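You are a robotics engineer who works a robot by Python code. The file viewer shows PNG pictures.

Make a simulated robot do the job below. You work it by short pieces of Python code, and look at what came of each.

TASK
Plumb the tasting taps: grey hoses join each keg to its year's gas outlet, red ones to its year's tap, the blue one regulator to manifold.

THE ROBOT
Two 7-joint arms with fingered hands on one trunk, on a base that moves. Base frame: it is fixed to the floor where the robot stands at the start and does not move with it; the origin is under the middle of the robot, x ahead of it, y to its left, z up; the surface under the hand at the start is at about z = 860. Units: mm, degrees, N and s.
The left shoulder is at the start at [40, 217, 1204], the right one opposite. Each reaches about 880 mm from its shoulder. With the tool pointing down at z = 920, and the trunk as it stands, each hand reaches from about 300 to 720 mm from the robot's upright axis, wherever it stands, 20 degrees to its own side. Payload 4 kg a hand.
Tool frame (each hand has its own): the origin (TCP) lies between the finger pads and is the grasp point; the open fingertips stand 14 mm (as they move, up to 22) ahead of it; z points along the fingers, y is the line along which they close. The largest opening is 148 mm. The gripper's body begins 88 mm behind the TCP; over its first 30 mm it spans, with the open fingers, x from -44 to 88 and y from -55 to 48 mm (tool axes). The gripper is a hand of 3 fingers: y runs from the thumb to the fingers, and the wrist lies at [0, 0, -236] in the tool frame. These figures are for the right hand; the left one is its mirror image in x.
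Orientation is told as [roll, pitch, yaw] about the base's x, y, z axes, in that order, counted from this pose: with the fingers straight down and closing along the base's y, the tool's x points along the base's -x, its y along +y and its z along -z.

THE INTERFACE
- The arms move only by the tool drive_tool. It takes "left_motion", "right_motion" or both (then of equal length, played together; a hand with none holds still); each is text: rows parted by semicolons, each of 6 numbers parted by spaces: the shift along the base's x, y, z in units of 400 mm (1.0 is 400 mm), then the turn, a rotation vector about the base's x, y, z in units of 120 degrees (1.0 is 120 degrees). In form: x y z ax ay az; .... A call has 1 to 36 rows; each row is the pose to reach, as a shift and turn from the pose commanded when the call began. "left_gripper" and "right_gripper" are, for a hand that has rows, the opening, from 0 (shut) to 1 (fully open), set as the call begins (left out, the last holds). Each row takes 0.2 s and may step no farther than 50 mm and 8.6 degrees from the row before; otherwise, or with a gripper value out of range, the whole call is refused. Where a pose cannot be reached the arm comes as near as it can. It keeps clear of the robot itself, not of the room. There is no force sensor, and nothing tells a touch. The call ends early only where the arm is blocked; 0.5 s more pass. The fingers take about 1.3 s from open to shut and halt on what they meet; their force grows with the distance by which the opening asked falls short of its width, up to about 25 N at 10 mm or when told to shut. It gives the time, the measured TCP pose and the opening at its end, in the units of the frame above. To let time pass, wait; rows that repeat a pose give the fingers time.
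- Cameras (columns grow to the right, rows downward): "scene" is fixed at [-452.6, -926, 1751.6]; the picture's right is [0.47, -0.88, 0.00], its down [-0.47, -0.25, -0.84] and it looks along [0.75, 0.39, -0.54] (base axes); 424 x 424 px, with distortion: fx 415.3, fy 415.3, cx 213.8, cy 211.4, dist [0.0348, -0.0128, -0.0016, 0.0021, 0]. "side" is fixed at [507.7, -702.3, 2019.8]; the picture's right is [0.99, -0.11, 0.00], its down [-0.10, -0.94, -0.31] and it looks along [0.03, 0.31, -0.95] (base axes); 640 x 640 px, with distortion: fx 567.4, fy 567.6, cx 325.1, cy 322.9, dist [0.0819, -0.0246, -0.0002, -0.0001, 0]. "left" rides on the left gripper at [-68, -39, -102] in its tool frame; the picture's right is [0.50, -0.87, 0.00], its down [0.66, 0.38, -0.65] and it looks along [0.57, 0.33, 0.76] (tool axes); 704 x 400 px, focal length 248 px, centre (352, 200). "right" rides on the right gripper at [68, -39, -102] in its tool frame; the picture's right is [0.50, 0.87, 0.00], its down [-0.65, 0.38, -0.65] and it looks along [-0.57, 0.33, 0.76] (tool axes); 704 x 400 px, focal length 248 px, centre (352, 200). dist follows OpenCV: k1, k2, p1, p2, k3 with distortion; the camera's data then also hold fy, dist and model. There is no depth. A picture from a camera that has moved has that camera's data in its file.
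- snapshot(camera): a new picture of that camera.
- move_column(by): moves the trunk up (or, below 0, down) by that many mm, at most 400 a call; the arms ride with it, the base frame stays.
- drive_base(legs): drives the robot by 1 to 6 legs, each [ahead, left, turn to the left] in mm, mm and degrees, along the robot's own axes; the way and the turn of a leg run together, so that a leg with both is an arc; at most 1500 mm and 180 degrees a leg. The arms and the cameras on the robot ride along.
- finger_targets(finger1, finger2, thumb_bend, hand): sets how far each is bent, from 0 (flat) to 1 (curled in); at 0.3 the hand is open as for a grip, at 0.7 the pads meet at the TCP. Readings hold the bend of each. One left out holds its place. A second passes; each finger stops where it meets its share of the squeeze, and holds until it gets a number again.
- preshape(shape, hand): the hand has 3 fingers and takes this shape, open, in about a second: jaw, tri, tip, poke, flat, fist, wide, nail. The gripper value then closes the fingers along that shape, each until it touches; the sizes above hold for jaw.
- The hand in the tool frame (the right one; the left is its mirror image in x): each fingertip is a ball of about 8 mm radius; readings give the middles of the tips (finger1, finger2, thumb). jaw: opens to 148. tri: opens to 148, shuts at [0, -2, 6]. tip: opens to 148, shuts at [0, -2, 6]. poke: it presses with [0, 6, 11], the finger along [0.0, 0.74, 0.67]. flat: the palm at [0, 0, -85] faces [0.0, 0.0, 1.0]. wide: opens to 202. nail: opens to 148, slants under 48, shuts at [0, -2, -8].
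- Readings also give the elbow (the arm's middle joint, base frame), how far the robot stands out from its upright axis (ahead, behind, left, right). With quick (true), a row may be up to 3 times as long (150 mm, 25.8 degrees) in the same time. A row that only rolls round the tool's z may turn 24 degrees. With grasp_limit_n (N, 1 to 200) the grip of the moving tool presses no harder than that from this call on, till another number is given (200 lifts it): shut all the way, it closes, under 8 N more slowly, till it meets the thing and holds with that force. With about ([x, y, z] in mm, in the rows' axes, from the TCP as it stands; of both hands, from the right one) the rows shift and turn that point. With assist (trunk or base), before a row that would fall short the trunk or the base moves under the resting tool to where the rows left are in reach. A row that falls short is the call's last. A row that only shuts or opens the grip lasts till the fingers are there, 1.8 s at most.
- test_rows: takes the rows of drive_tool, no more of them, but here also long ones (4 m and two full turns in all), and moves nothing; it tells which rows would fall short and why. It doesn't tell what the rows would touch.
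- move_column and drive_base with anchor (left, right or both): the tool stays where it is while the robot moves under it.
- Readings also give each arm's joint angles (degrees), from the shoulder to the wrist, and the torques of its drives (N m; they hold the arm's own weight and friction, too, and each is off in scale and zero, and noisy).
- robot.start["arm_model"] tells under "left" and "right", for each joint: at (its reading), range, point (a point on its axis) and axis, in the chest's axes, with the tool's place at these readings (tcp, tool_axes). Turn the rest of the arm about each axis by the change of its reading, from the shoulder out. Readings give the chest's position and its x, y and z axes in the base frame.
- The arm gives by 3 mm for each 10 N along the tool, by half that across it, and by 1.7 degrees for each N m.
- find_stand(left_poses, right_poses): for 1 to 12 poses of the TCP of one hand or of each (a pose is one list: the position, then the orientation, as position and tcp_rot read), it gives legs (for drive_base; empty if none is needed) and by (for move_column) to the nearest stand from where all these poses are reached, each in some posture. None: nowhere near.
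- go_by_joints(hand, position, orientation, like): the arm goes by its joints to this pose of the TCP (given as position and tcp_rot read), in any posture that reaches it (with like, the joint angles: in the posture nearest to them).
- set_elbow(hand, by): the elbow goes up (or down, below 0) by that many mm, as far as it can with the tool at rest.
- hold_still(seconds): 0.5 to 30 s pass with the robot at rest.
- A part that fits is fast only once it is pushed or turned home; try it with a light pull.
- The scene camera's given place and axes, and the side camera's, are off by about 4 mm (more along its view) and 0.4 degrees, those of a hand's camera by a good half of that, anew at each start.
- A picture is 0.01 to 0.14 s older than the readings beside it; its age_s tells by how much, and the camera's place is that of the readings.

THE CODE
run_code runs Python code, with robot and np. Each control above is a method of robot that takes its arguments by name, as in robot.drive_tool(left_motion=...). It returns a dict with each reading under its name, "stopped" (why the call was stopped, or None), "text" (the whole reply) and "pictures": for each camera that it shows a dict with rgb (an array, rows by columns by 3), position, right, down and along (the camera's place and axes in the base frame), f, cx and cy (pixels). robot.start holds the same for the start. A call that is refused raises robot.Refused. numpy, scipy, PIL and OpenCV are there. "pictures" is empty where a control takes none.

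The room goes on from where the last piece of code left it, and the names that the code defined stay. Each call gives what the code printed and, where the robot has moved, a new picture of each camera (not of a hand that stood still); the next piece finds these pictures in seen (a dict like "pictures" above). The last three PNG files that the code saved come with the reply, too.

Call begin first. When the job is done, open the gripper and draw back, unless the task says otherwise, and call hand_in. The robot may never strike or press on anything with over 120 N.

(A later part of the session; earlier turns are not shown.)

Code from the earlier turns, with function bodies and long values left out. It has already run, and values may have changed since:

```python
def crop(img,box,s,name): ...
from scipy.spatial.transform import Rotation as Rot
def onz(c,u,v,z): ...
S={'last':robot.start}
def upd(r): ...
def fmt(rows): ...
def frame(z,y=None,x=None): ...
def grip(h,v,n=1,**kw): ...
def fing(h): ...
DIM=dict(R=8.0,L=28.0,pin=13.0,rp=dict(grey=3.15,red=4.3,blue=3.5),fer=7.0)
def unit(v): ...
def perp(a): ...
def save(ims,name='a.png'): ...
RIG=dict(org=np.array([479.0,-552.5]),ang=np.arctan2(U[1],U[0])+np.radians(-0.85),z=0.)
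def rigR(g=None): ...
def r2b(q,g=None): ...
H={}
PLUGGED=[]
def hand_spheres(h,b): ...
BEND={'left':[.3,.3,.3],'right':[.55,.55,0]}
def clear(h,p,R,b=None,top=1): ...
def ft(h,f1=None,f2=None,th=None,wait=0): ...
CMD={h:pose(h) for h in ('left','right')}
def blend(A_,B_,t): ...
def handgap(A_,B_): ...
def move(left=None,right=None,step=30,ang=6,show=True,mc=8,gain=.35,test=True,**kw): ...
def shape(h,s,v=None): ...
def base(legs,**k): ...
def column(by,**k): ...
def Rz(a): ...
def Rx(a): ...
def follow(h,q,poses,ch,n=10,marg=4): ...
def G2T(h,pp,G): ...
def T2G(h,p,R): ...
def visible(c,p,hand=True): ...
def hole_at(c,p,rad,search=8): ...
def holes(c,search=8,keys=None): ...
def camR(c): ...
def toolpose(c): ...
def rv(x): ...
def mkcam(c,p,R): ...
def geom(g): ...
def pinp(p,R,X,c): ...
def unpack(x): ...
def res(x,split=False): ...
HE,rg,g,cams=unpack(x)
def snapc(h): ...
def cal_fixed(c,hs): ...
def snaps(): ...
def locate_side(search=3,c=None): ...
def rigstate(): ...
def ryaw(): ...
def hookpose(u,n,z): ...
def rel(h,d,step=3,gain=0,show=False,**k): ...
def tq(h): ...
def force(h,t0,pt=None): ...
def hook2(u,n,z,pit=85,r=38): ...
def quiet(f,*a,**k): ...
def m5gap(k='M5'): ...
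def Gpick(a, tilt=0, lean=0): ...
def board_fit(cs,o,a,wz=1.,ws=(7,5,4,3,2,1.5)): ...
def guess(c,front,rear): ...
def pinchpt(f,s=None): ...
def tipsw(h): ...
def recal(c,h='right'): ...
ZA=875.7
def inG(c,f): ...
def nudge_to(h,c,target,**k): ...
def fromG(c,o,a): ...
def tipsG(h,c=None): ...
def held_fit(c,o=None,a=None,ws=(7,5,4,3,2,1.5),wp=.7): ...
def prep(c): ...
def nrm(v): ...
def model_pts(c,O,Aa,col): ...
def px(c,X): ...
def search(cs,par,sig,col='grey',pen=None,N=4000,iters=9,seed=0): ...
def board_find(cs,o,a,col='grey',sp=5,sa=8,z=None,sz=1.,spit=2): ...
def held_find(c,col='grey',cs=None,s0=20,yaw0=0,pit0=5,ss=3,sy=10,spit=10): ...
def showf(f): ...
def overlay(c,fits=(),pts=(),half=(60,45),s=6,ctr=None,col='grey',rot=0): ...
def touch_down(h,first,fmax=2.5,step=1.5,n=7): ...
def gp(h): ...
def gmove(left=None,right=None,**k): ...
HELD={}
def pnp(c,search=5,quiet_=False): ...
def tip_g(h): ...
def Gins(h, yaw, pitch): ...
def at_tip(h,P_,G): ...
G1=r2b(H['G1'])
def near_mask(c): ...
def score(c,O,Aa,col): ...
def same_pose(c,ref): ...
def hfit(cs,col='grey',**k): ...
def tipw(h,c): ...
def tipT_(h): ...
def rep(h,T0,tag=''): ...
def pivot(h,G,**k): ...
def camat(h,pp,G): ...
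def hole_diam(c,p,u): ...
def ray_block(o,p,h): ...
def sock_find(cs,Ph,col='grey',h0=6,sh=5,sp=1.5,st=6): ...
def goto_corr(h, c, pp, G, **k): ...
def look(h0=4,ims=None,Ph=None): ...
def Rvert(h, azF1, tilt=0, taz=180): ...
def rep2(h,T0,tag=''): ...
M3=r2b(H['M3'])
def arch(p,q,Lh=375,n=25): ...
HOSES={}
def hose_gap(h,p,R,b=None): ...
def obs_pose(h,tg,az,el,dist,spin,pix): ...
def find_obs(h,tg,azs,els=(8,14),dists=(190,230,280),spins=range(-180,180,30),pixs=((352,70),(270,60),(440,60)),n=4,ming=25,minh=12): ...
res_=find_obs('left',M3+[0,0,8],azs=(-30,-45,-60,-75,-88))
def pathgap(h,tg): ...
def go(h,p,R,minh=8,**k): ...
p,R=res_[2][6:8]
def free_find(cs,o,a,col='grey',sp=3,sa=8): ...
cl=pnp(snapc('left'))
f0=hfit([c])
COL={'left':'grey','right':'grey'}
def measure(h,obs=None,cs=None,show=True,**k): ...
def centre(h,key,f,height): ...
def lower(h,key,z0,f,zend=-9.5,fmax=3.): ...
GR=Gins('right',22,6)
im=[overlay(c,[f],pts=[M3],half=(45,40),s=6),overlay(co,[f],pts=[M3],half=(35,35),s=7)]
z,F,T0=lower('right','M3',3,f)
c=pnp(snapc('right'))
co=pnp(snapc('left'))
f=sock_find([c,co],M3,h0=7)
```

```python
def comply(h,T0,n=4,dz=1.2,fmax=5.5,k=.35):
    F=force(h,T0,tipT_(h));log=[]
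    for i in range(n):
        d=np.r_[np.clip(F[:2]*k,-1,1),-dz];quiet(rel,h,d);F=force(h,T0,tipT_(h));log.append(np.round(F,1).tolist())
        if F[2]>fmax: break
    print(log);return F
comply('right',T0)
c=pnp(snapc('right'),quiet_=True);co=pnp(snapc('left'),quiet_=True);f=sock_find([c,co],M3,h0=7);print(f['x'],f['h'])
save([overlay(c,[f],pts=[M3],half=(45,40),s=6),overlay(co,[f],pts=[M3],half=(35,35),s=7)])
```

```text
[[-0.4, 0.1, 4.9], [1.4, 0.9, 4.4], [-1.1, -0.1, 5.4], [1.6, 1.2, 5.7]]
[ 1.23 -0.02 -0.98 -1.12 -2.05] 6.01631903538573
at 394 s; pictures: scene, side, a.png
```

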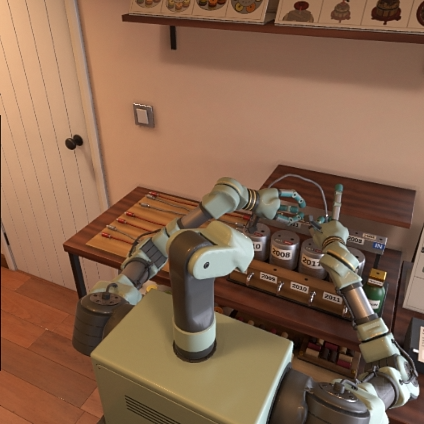

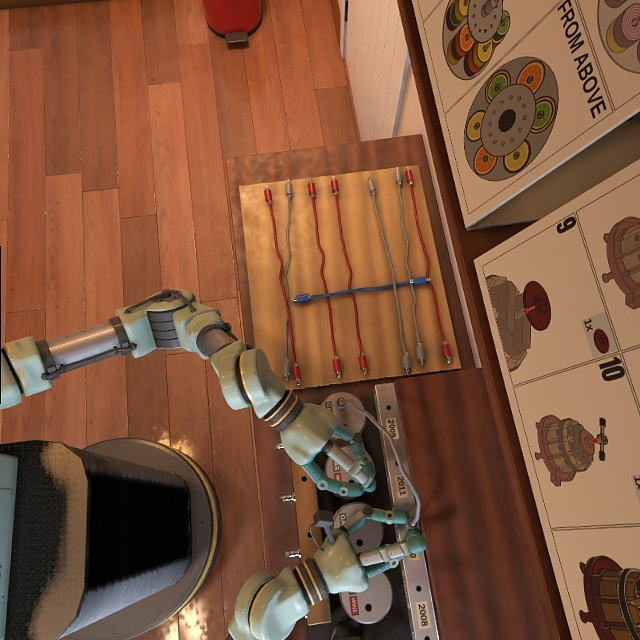

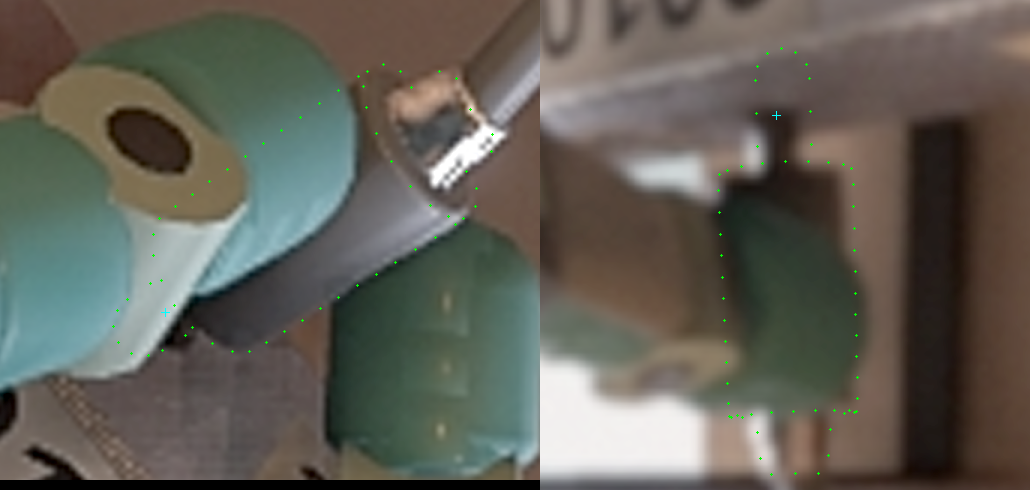

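```python
def wiggle(h,amp=1.2,dz=2.,turns=2):
    n=8*turns;rows=[[amp*np.sin(i*np.pi/4)*min(1,(n-i)/3)/400,amp*np.cos(i*np.pi/4)*min(1,i/3,(n-i)/3)/400,-dz*i/n/400,0,0,0] for i in range(1,n+1)]
    upd(robot.drive_tool(**{h+'_motion':fmt(rows)}));CMD[h]=(CMD[h][0]+[0,0,-dz],CMD[h][1])
wiggle('right',1.5,2.);rep('right',T0)
c=pnp(snapc('right'),quiet_=True);co=pnp(snapc('left'),quiet_=True);f=sock_find([c,co],M3,h0=7);print(f['x'],f['h'],inG(c,f))
save([overlay(c,[f],pts=[M3],half=(45,40),s=6),overlay(co,[],pts=[M3,M3+[0,0,5],M3+[0,0,10]],half=(30,25),s=10)])
```

```text
F [0.09 0.19 6.55] lag [-1.02 -0.88  3.52] [[14.3, -10.1, 2.4], [-8.4, -4.6, -0.6]]
[ 0.34  0.39 -1.46  1.81 -2.84] 5.54049495856042 (array([5.07, 9.49, 7.45]), array([0.23, 0.97, 0.11]))
at 397 s; pictures: scene, side, a.png
```

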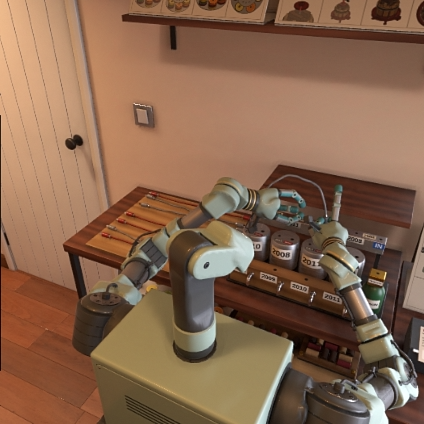

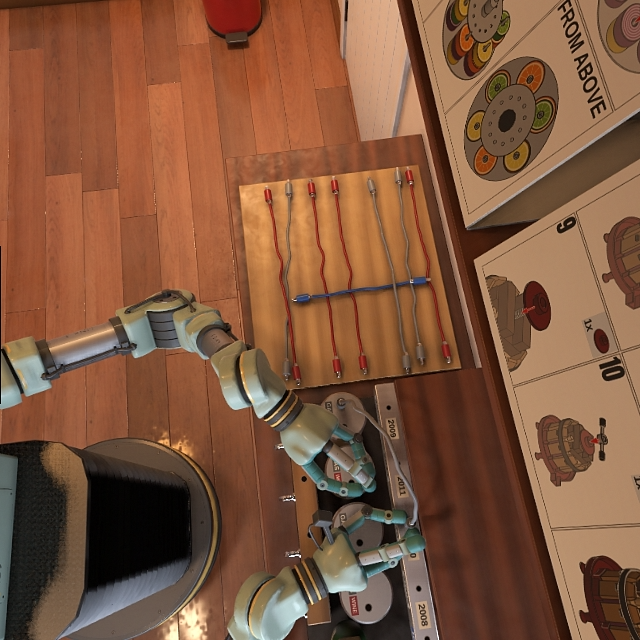

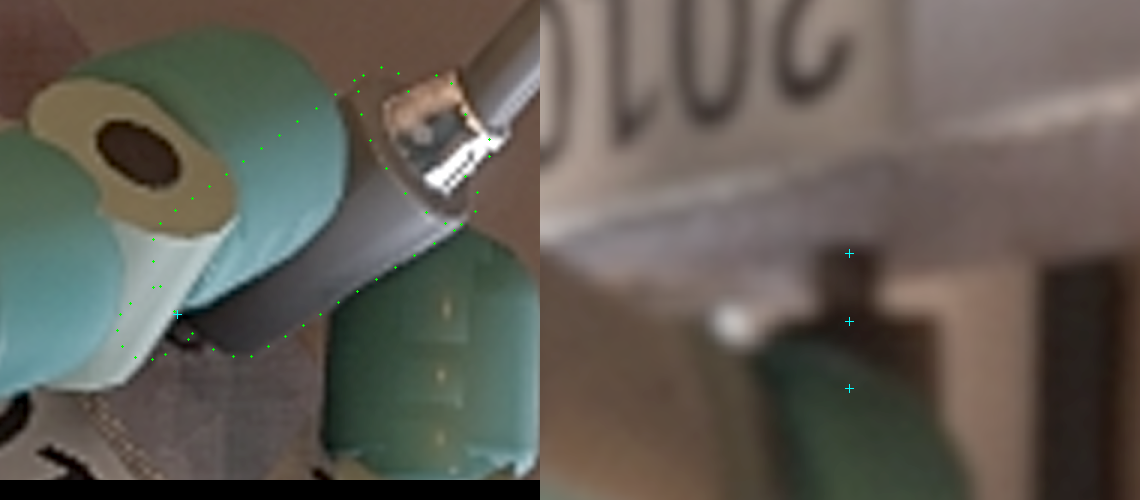

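```python
def release(h,up=3.5,back=70):
    quiet(rel,h,[0,0,up]);ft(h,None,.59,.59,wait=.5);pp,G=gp(h);z=G[:,2].copy();z[2]=0;z=unit(z)
    quiet(rel,h,-z*25+[0,0,6],step=8);quiet(rel,h,-z*(back-25)+[0,0,14],step=15,gain=.5)
release('right')
c=pnp(snapc('right'),quiet_=True);co=pnp(snapc('left'),quiet_=True);f=sock_find([c,co],M3,h0=6);print(f['x'],f['h'])
save([overlay(c,[f],pts=[M3],half=(45,40),s=6),overlay(co,[f],pts=[M3],half=(35,35),s=7)])
```

```text
[-0.68 -0.24 -0.89 -1.36 -2.88] 5.114389935043695
at 402 s; pictures: scene, right, side, a.png
```

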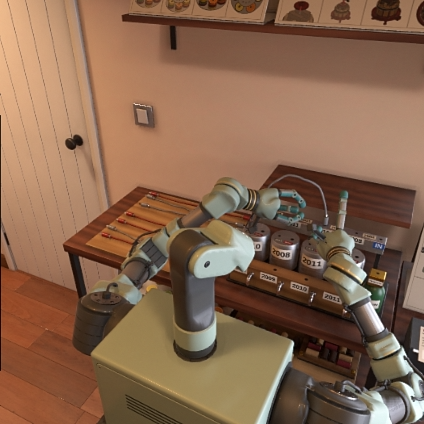

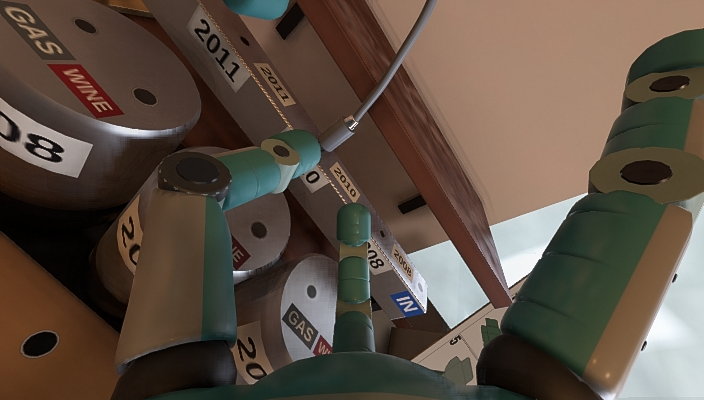

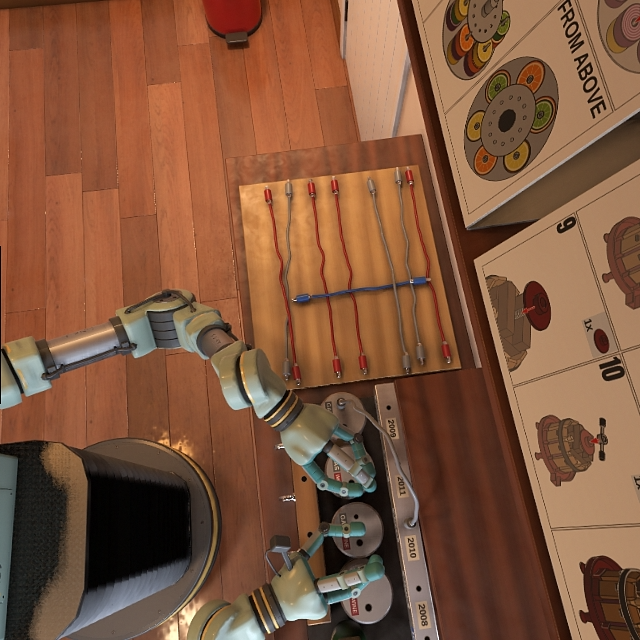

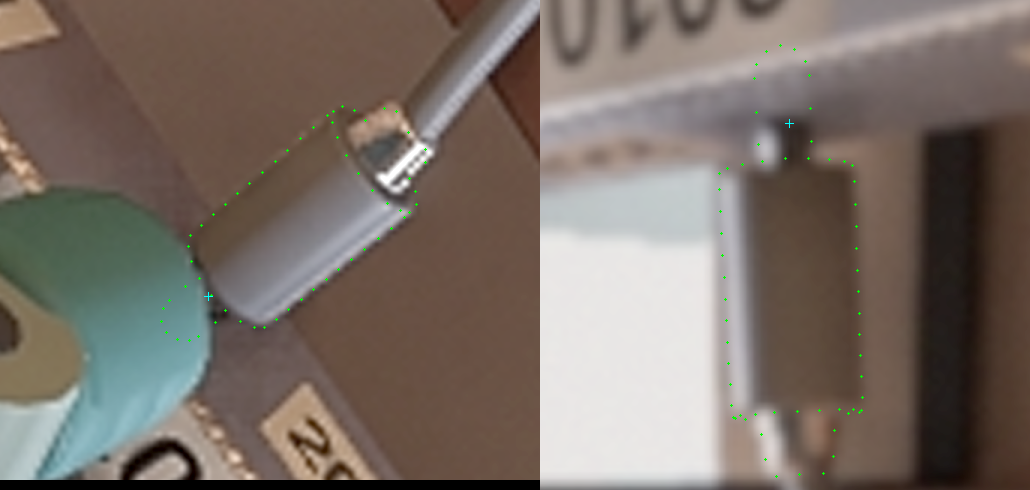

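```python
p,R=CMD['left'];go('left',p-R[:,2]*110+[-20,-20,0],R)
keep=dict(RIG);keep['org']=RIG['org'].copy()
for sh in (0,10,20,25):
    RIG['org']=keep['org']-[sh,0];Pm=r2b(H['M3']);row=[]
    for tilt in (0,8,15,22):
        R=Rvert('right',60,tilt);p=Pm+[0,0,27.5]-R[:,2]*6
        row.append((tilt,clear('right',p,R,b=[.61]*3)[:2],clear('right',p-[0,0,8],R,b=[.665]*3)[:2]))
    print(sh,row)
RIG.update(keep)
print(r2b([[-52,-28,0],[405,-28,0],[405,190,0]]))
```

```text
0 [(0, (-17.7, 'shelf'), (-17.1, 'shelf')), (8, (-17.5, 'shelf'), (-14.9, 'shelf')), (15, (-14.5, 'shelf'), (-10.8, 'shelf')), (22, (-11.6, 'shelf'), (-7.0, 'shelf'))]
10 [(0, (-12.8, 'shelf'), (-12.0, 'shelf')), (8, (-8.9, 'shelf'), (-6.4, 'shelf')), (15, (-4.5, 'shelf'), (-1.2, 'shelf')), (22, (-1.6, 'shelf'), (3.0, 'shelf'))]
20 [(0, (-3.7, 'shelf'), (-3.3, 'shelf')), (8, (1.0, 'shelf'), (3.6, 'shelf')), (15, (5.5, 'shelf'), (7.8, 'man')), (22, (8.4, 'shelf'), (6.1, 'man'))]
25 [(0, (0.5, 'shelf'), (1.2, 'shelf')), (8, (6.0, 'shelf'), (8.4, 'shelf')), (15, (10.5, 'shelf'), (7.8, 'man')), (22, (11.2, 'man'), (6.1, 'man'))]
[[ 442.89 -492.95    2.76]
 [ 453.49 -949.83    2.76]
 [ 671.44 -944.77    2.76]]
at 404 s; pictures: scene, left, side
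```

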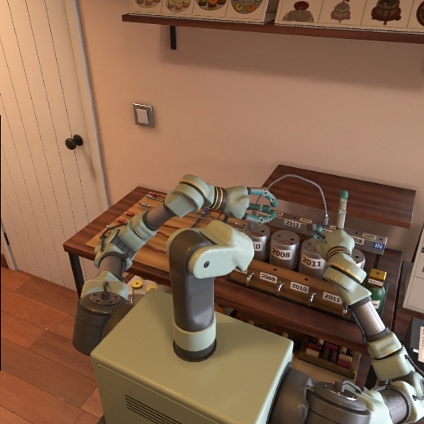

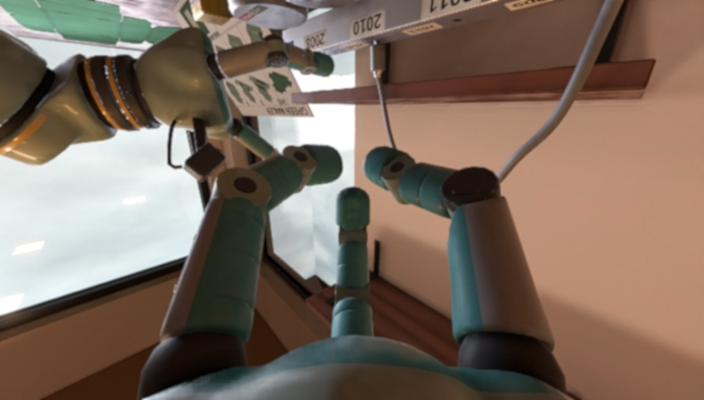

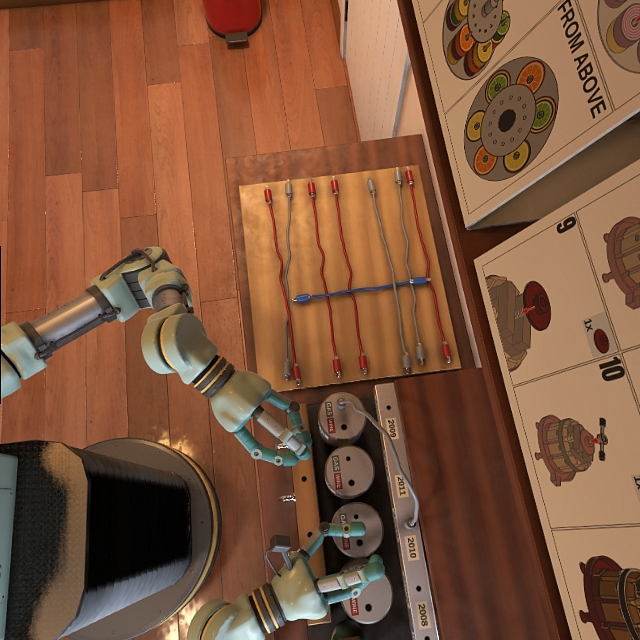

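```python
HOSES['A']=arch(G1+[0,0,34],M3+[0,0,39]);PLUGGED.append('M3')
p,R=CMD['right'];go('right',[470,-830,1110],R)
for h in ('left','right'): shape(h,'jaw');ft(h,.535,.535,.05)
upd(robot.hold_still(seconds=.5))
print(clear('left',*hook2(4,29.5,928,72),top=4),hose_gap('left',*hook2(4,29.5,928,72)),clear('right',*hook2(276,29.5,928,72),top=3))
go('left',[420,-500,1110],blend(CMD['left'],hook2(4,10,1080,72),.5)[1]);go('left',*hook2(4,10,1080,72),show=True)
go('right',*hook2(276,10,1090,72),show=True)
move(left=hook2(4,29.5,985,72),right=hook2(276,29.5,985,72),mc=3,step=20)
for h in ('left','right'): pnp(snapc(h))
```

```text
[(2.4, 'bar', 'f1_2'), (9.6, 'keg', 'f2_2'), (33.4, 'table', 'f3_2'), (33.8, 'spout', 'f3_1')] 56.99817145099577 [(2.4, 'bar', 'f2_2'), (3.9, 'bottle', 'f2_1'), (7.3, 'keg', 'f2_2')]
left [ 463.  -549.6 1082.7] [ 18.1   0.3 -88.5] gap 119.7 q [ 104   30  -81   96  129 -121  108] elb [ 257 -312 1235]
right [ 468.4 -820.6 1093.2] [ 17.7   0.1 -88.6] gap 119.7 q [ 100   28  -72   94  132 -132  112] elb [  277 -1050  1213]
left [ 479.5 -547.5  988.8] [ 18.1   0.3 -88.5] gap 119.7 q [  92   31  -80   98  114 -115  105] elb [ 266 -310 1161]
right [ 489.1 -821.3  988.2] [ 17.8   0.  -88.7] gap 119.7 q [  83   28  -67   97  115 -128  107] elb [  282 -1055  1122]
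pnp {'T1': 0.0, 'G2': 0.2, 'W2': 0.1, 'M2': 0.1} shift [-1.05  0.43 -2.13]
pnp {'G3': 0.0, 'T4': 0.0} shift [-0.98 -1.77 -1.18]
at 420 s; pictures: scene, right, left, side
```

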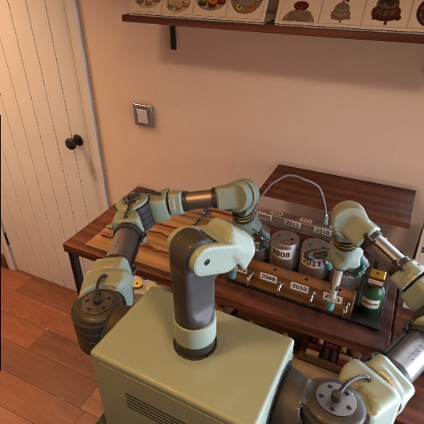

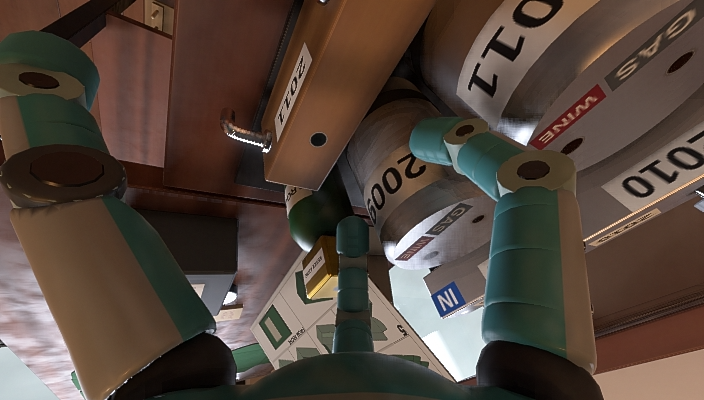

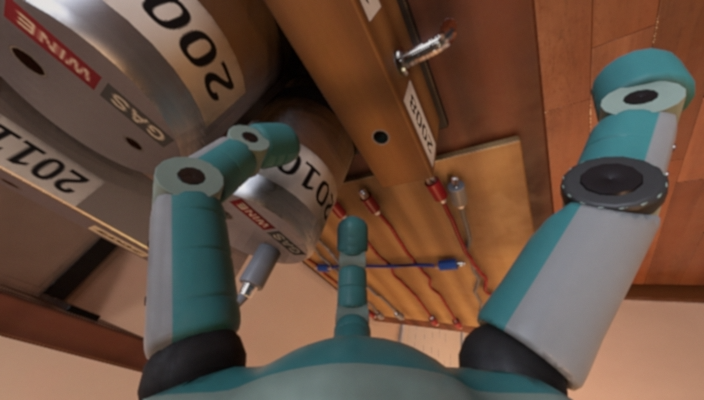

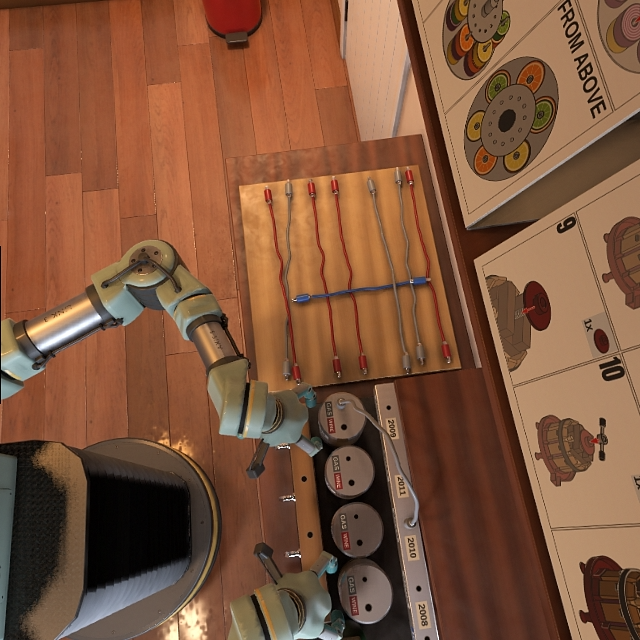

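```python
move(left=hook2(4,30,929,72),right=hook2(276,30,929,72),mc=1.5,step=8,show=False)
TT={h:tq(h) for h in ('left','right')}
for i in range(18):
    n=rigR()[:,1];sl=4 if m5gap('M1')<40.5 else 0;sr=4 if m5gap('M5')<40.5 else 0
    quiet(move,left=(CMD['left'][0]-n*sl,None),right=(CMD['right'][0]-n*sr,None),step=1.5,mc=None,gain=0,test=False)
    quiet(locate_side,4);Fs=[force(h,TT[h],np.array([0,20,6.])) for h in ('left','right')]
    print(np.round(Fs[0]),np.round(Fs[1]),round(m5gap('M1'),1),round(m5gap(),1))
    if max(np.linalg.norm(F) for F in Fs)>55 or min(m5gap(),m5gap('M1'))>40 or max(m5gap(),m5gap('M1'))>48: break
locate_side();rigstate()
```

```text
[ 2. -0. -1.] [2. 1. 1.] 10.7 13.4
[ 6. -1.  0.] [ 6.  1. -1.] 10.7 13.4
[10. -0. -1.] [15.  1.  0.] 10.7 13.5
[16. -3.  1.] [19.  4. -2.] 10.7 13.5
[20. -2. -2.] [19.  1.  0.] 11.8 14.0
[13. -2. -1.] [21. -1.  1.] 18.7 19.4
[19. -3.  1.] [21.  1.  1.] 22.4 22.9
[18. -3.  0.] [21.  0.  1.] 28.7 27.7
[19. -3.  1.] [23.  1. -1.] 30.7 29.8
[18. -3. -0.] [21.  1.  0.] 35.7 35.2
[18. -2.  0.] [22.  1.  2.] 40.5 39.6
[16. -2.  0.] [26.  2.  1.] 42.0 41.1
rig 12 holes, moved [ 0.    0.01 -0.  ] res 0.03
M1 [ 603.53 -539.66 1033.4 ] before shelf edge 42.0
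M5 [ 615.38 -893.   1033.4 ] before shelf edge 41.1
corner shifts [36.2, 38.3, 86.4, 87.3, 60.5] turn -6.4
at 437 s; pictures: scene, right, left, side
```

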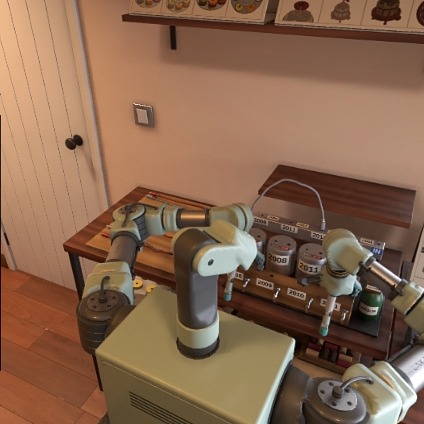

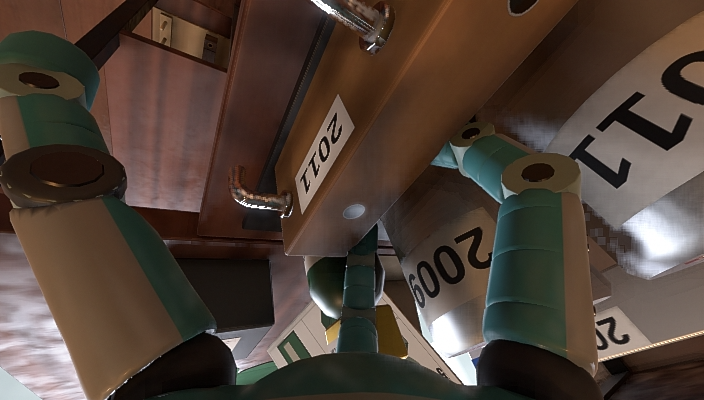

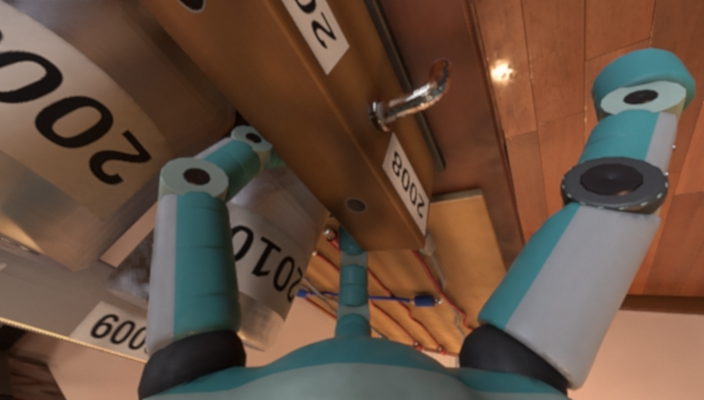

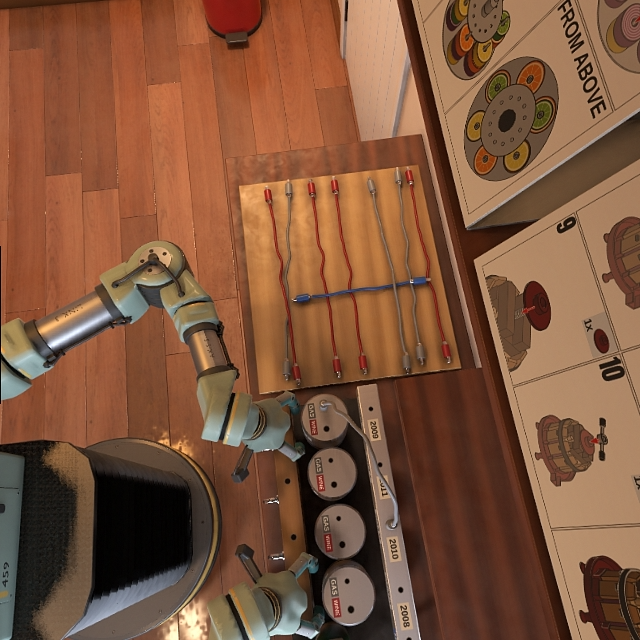

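```python
move(left=hook2(4,28.5,929,72),right=hook2(276,28.5,929,72),mc=None,step=3,gain=0,show=False)
move(left=hook2(4,28.5,1000,72),right=hook2(276,28.5,1000,72),mc=0,step=10,show=False)
move(left=hook2(-20,-20,1100,72),right=hook2(290,0,1110,72),mc=3,show=False)
locate_side();G1=r2b(H['G1']);M3=r2b(H['M3']);HOSES['A']=arch(G1+[0,0,34],M3+[0,0,39])
go('left',[380,-400,1130],None)
shape('right','jaw',.3);BEND['right']=[.585]*3
column(60,anchor='both');base([[85,-30,0]],anchor='both')
RV=Rvert('right',180+ryaw(),5)
go('right',[480,-850,1130],RV,show=True)
def vpose(Ph,R,ht): return Ph+[0,0,ht]-R[:,2]*6,R
print(clear('right',*vpose(M3,RV,78),top=2),clear('right',*vpose(M3,RV,27),top=2))
go('right',*vpose(M3+[0,-75,0],RV,80),show=True,mc=4)
```

```text
rig 14 holes, moved [ 0.08  0.02 -0.  ] res 0.03
chest [-91.5, -691.5, 1201.4] None
base [-13.5, -721.6, 0.9] None
right [ 480.3 -849.7 1130.5] [-2.6 -4.2 32.1] gap 43.5 q [ 103   31  -77  100  149 -134    0] elb [  351 -1094  1277]
[(24.3, 'shelf', 'f3_2'), (37.6, 'plugM3', 'f1_2')] [(7.8, 'shelf', 'f3_1'), (12.0, 'plugM3', 'f1_2')]
right [ 608.  -804.5 1120.3] [-2.5 -4.1 32. ] gap 43.5 q [  96   12  -69   60  134 -141  -20] elb [ 392 -980 1254]
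at 459 s; pictures: scene, right, left, side
```

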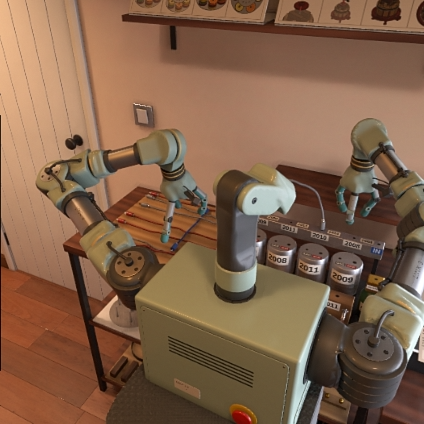

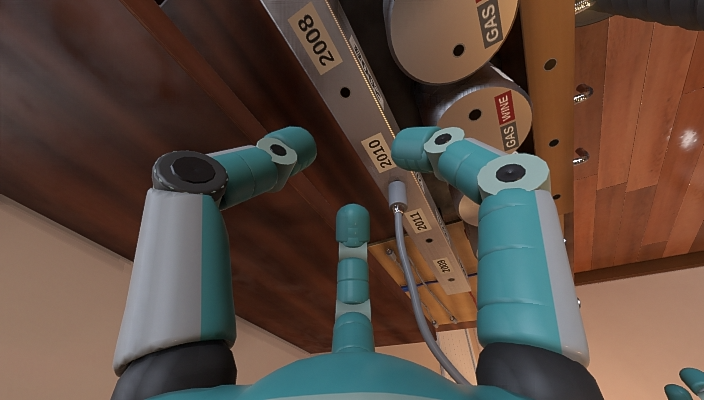

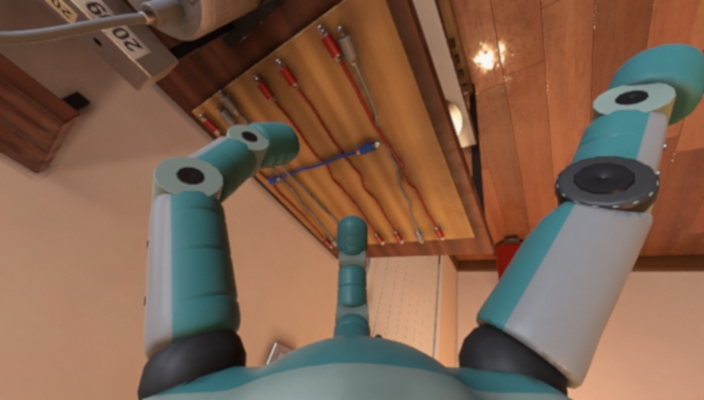

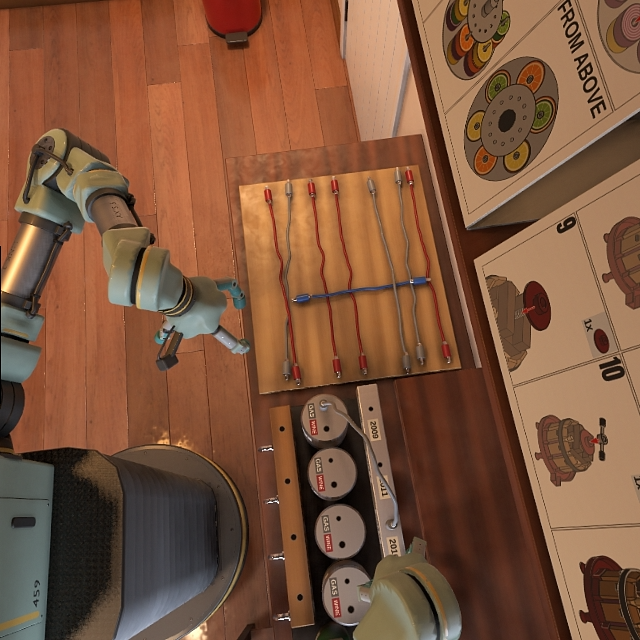

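```python
def gap1(h,key,col,h0=3,im=None):
    c=pnp(snapc(h),quiet_=True);Ph=r2b(H[key]);f=sock_find([c],Ph,col,h0=h0,sh=4,sp=.4,st=4)
    print('  ',key,'gap',round(f['h'],1),'x',f['x'],'sc',round(f['sc'],1),'holes',c.get('nh'),c['d'])
    if im is not None: im.append(overlay(c,[f],pts=[Ph],half=(35,35),s=7,col=col))
    return c,f
def push_home(h,key,col,fmax=23,op=.3,im=None):
    Ph=r2b(H[key]);c,f=gap1(h,key,col,5,im);R=CMD[h][1]
    top=f['o']-f['a']*21;tg=Ph+[0,0,np.clip(f['h'],4,8)+21];tg[:2]+=.3*(top-Ph)[:2]
    quiet(rel,h,tg-R[:,2]*6-c['tp'],step=4)
    T0=tq(h);grip(h,0.0,n=3);BEND[h]=[.66]*3;print('  grip',S['last'][h+'_finger_gap'],np.round(S['last'][h+'_fingertips']).astype(int).tolist());log=[];tot=0
    for i in range(16):
        F=force(h,T0);d=np.r_[np.clip(F[:2]*.12,-.5,.5)*(i>0),-2.5];quiet(rel,h,d);tot+=2.5;F=force(h,T0);log.append(round(F[2],1))
        if F[2]>fmax or np.hypot(*F[:2])>12: break
    print('  push',log,'lat',F[:2]);log=[];quiet(rel,h,[0,0,F[2]*.5])
    for i in range(10):
        quiet(rel,h,[0,0,2]);F=force(h,T0);log.append(round(F[2],1))
        if F[2]<-3.5: break
    print('  pull',log);quiet(rel,h,[0,0,-2.5]);grip(h,op);BEND[h]=[.7-.385*op]*3
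    quiet(rel,h,[0,0,12],step=5,gain=.5);return gap1(h,key,col,0,im)
go('right',*vpose(M3,RV,80),minh=-99,step=10,mc=4)
go('right',*vpose(M3,RV,40),minh=-99,step=8,mc=4)
im=[];push_home('right','M3','grey',im=im);save(im)
```

```text
M3 gap 5.9 x [ 0.36 -0.03  0.89 -1.27 -1.7 ] sc 29.6 holes 5 [ 0.28  0.46 -0.63]
  grip 9.0 [[13, 7, 6], [-12, 7, 6], [0, -11, 6]]
  push [np.float64(2.3), np.float64(6.8), np.float64(9.5), np.float64(13.9), np.float64(10.9), np.float64(13.9), np.float64(19.4), np.float64(22.5), np.float64(26.1)] lat [ 1.07 -1.45]
  pull [np.float64(1.4), np.float64(-0.8), np.float64(-9.1)]
   M3 gap 0.1 x [ 0.24  0.1   0.13  0.92 -1.82] sc 28.7 holes 4 [ 0.69  0.42 -0.51]
at 478 s; pictures: scene, right, side, a.png
```

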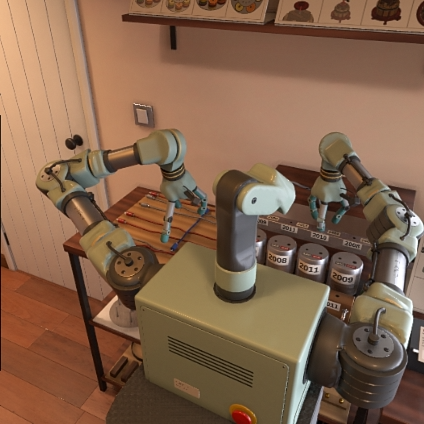

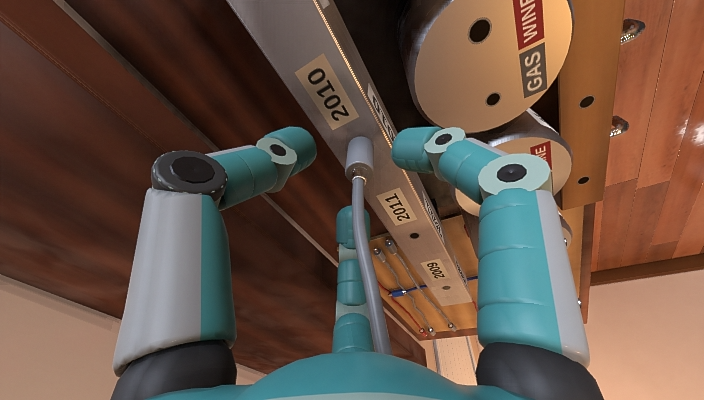

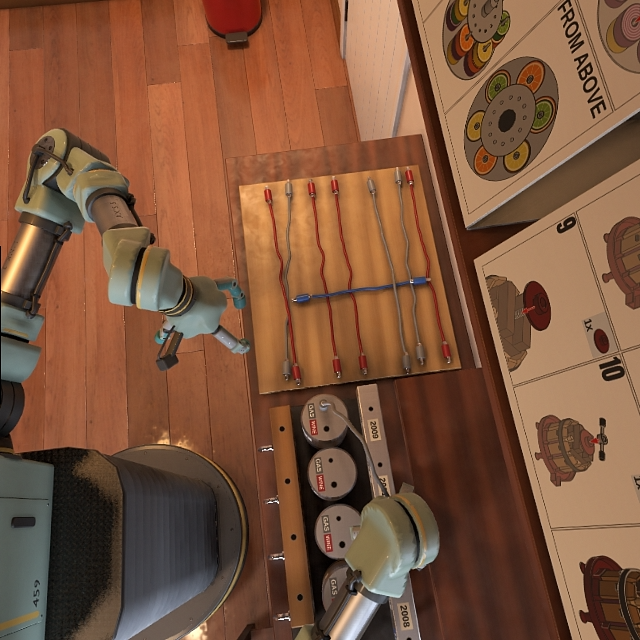

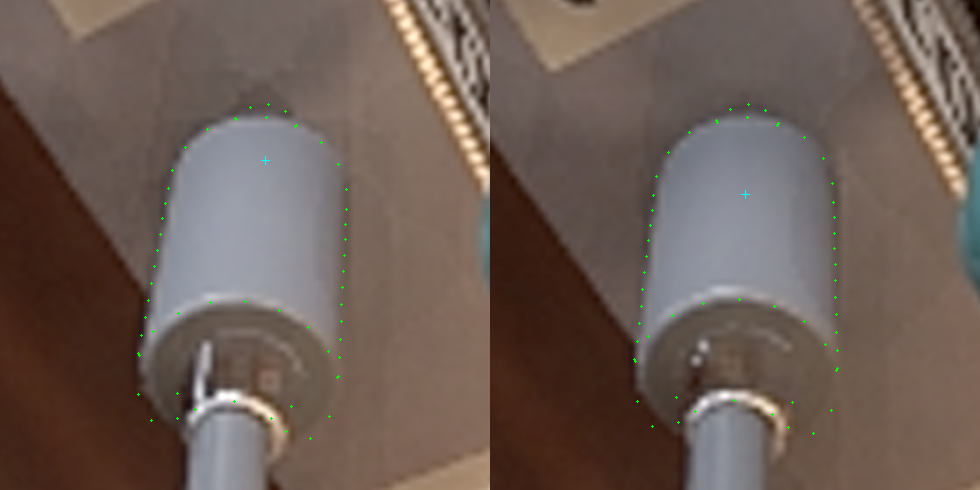

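```python
go('right',*vpose(M3,RV,85),minh=-99,step=10,mc=4)
go('right',*vpose(M3+[0,-80,0],RV,90),minh=-99,step=15,mc=4)
go('right',[450,-880,1140],RV)
def pinch_ready(h):
    shape(h,'jaw',.3);ft(h,0.,.61,.605,wait=.5)
go('right',*G2T('right',[400,-930,1130],Gpick([0,-1,0])),show=True)
go('left',*G2T('left',[400,-500,1130],Gpick([0,1,0])),show=True)
for h in ('left','right'): pinch_ready(h)
base([[0,510,0]])
s=snaps();crop(s['rgb'],(220,140,480,410),3,'a.png')
```

```text
right [ 399.7 -919.6 1137.1] [  0.   -0.1 -59.8] gap 44.9 q [ 126   44 -105  115  152 -109   73] elb [  268 -1172  1362]
left [ 400.8 -507.9 1135.5] [   0.1    0.2 -120.1] gap 123.9 q [ 110   45  -83  114  158 -130   88] elb [ 281 -266 1300]
base [-17.1, -210.0, 0.7] None
at 503 s; pictures: scene, right, left, side, a.png
```

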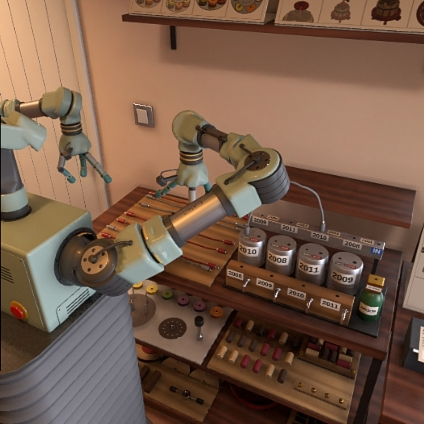

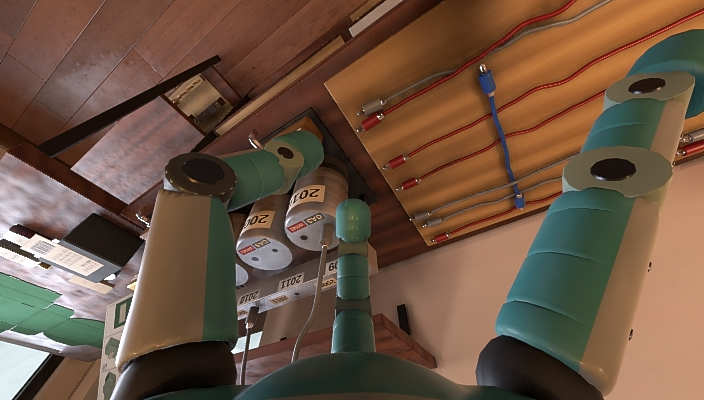

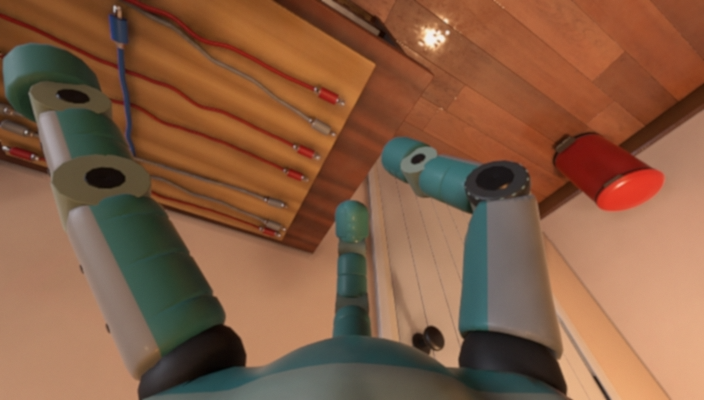

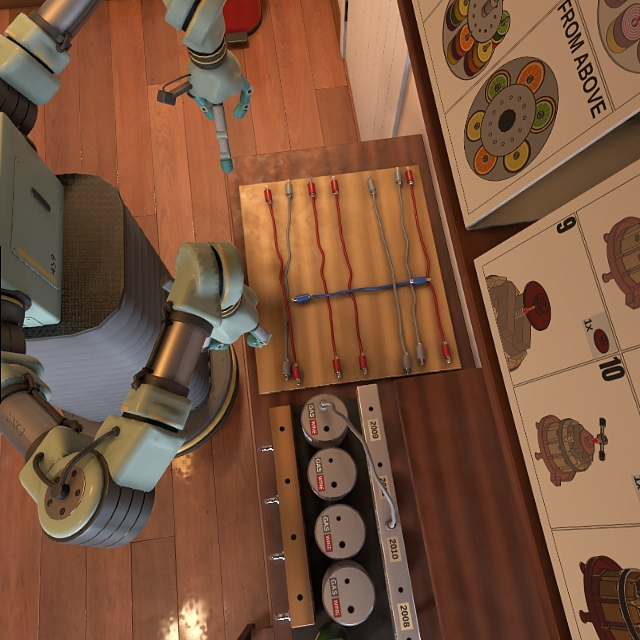

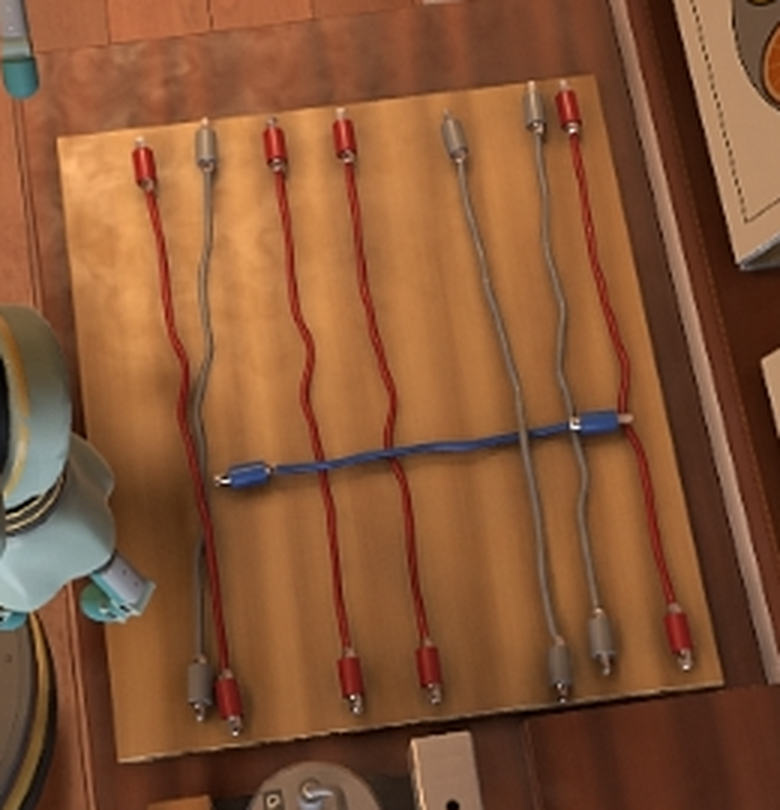

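```python
fing('right');ft('right',.3,wait=.5);ft('right',0.,wait=.5);fing('right')
def sp3(x,y,s=None,z=None): return onz(s or S['side'],220+(x+.5)/3-.5,140+(y+.5)/3-.5,z or ZA)
S['side']=s
def sguess(ctr,rear):
    m=sp3(*ctr);a=unit(m-sp3(*rear));return m+a*13.3,a
column(-70);base([[72,0,0]])
def hover(h,o,a,col,s=20.5,lean=0,sp=4,sa=8,z=None,hi=True,**k):
    COL[h]=col;f=dict(o=np.array(o,float),a=unit(a))
    if hi:
        pp,G=gp(h)
        if pp[2]>990: go(h,*G2T(h,np.r_[pinchpt(f,s)[:2],max(980,min(pp[2],1060))],Gpick(f['a'],0,lean)))
        go(h,*G2T(h,np.r_[pinchpt(f,s)[:2],905],Gpick(f['a'],0,lean)),mc=5)
    c=snapc(h);f=board_find([c],f['o'],f['a'],col,sp=sp,sa=sa,z=z,**k);print(h,'hover',f['o'],f['a'],round(f['sc'],1))
    return c,f
o,a=sguess((455,135),(460,160));print(o,a)
cL,fL=hover('left',o,a,'grey');save([overlay(cL,[fL],half=(70,50))])
```

```text
right fingers gap 115.2 bend [0.0, 0.61, 0.61] tips [[97.4, 56.6, -15.7], [-22.4, 12.5, 6.3], [0.1, -26.1, 7.0]]
right fingers gap 114.0 bend [0.02, 0.61, 0.61] tips [[96.7, 56.5, -13.8], [-22.4, 12.5, 6.3], [0.1, -26.1, 7.0]]
chest [-13.6, -211.8, 1131.1] None
base [55.6, -212.4, 0.8] None
[685.78  13.18 875.7 ] [-0.05  1.    0.  ]
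  OFF left [ 4.04 -0.71 -1.  ] 0.2
left hover [683.22   3.92 876.17] [-0.15  0.99  0.04] 26.1
at 515 s; pictures: scene, right, left, side, a.png
```

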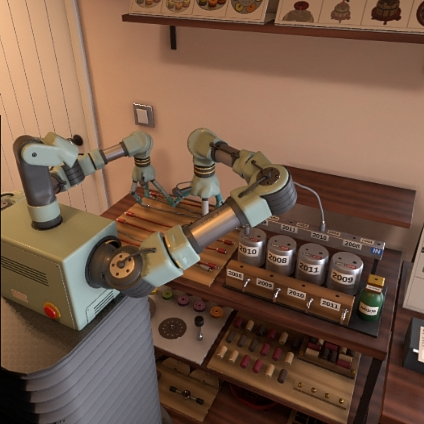

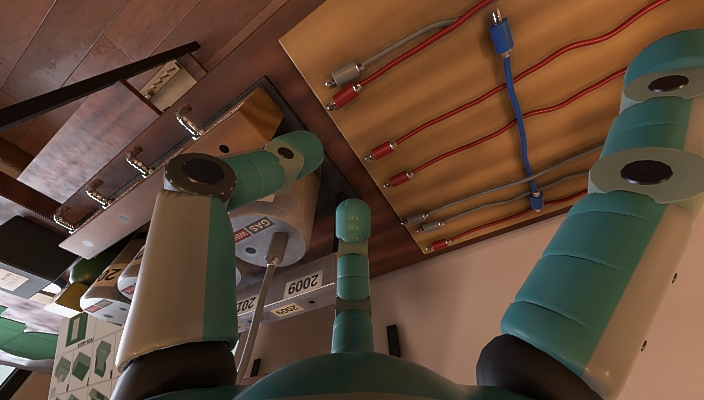

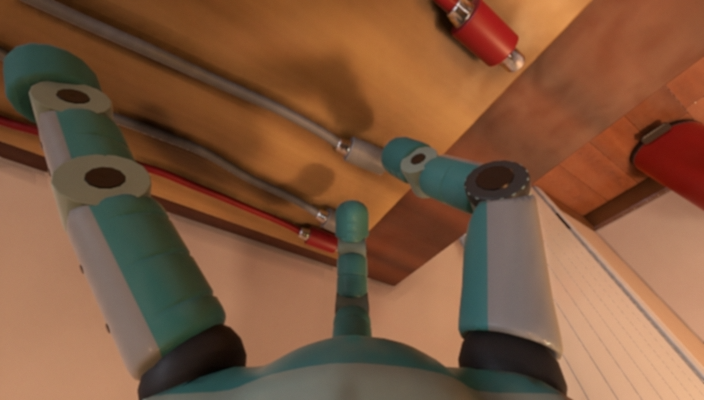

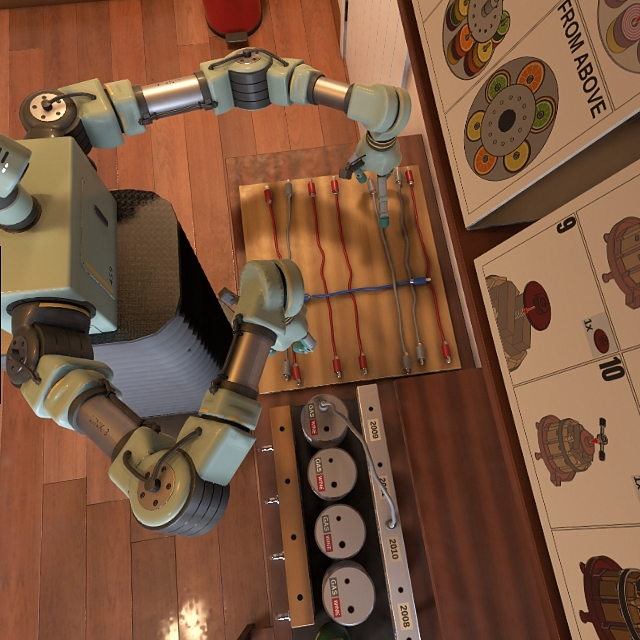

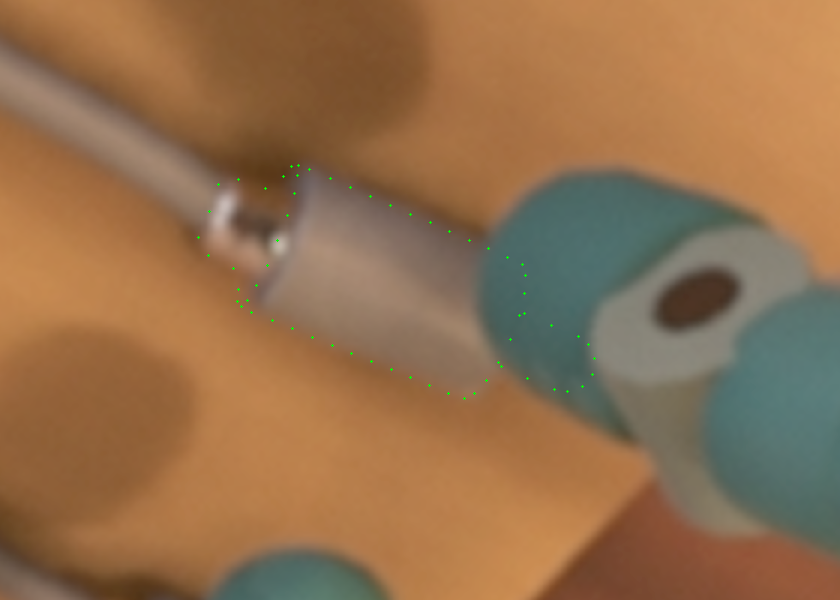

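```python
def grab(h,f,s=20.5,lean=0,z=None,lift=20,im=None,seq=((.645,.635),(.72,.655),(None,.675))):
    col=COL[h];z=z or ZA
    quiet(gmove,**{h:(np.r_[pinchpt(f,s)[:2],z+10],Gpick(f['a'],0,lean))},mc=None,step=6,ang=4)
    c=snapc(h);f=board_find([c],f['o'],f['a'],col,sp=2,sa=4,z=z);print(h,'low',*inG(c,f),round(f['sc'],1))
    if im is not None: im.append(overlay(c,[f],half=(50,40),s=5,col=col))
    pp,G=T2G(h,c['tp'],c['tR']);d=pinchpt(f,s)-pp;quiet(rel,h,[d[0],d[1],0]);touch_down(h,max(0.5,-d[2]-7))
    for f2,th in seq: ft(h,None,f2,th)
    quiet(rel,h,[0,0,lift],step=6);print('  tips',tipsG(h)[1:].round(1).tolist())
    c=snapc(h);f=hfit([c],col,pit0=0);HELD[h]=dict(og=f['og'],ag=f['ag']);showf(f)
    if im is not None: im.append(overlay(c,[f],half=(50,40),s=5,col=col))
    return f
im=[];grab('left',fL,im=im);save(im)
```

```text
left low [-0.69 22.18  9.73] [-0.07  1.    0.03] 28.1
touch 4 cmd z 876.0 tips z [877.06 878.46] F [0.81 0.17 3.18]
  tips [[-3.3, -21.1, 0.7], [13.0, -2.2, -1.9]]
og [-7.17  1.59 10.1 ] ag [-0.72  0.56  0.41] s 19.5 x [ 3.21  3.06 -0.51 -3.28 24.17] score 14.0
at 526 s; pictures: scene, left, side, a.png
```

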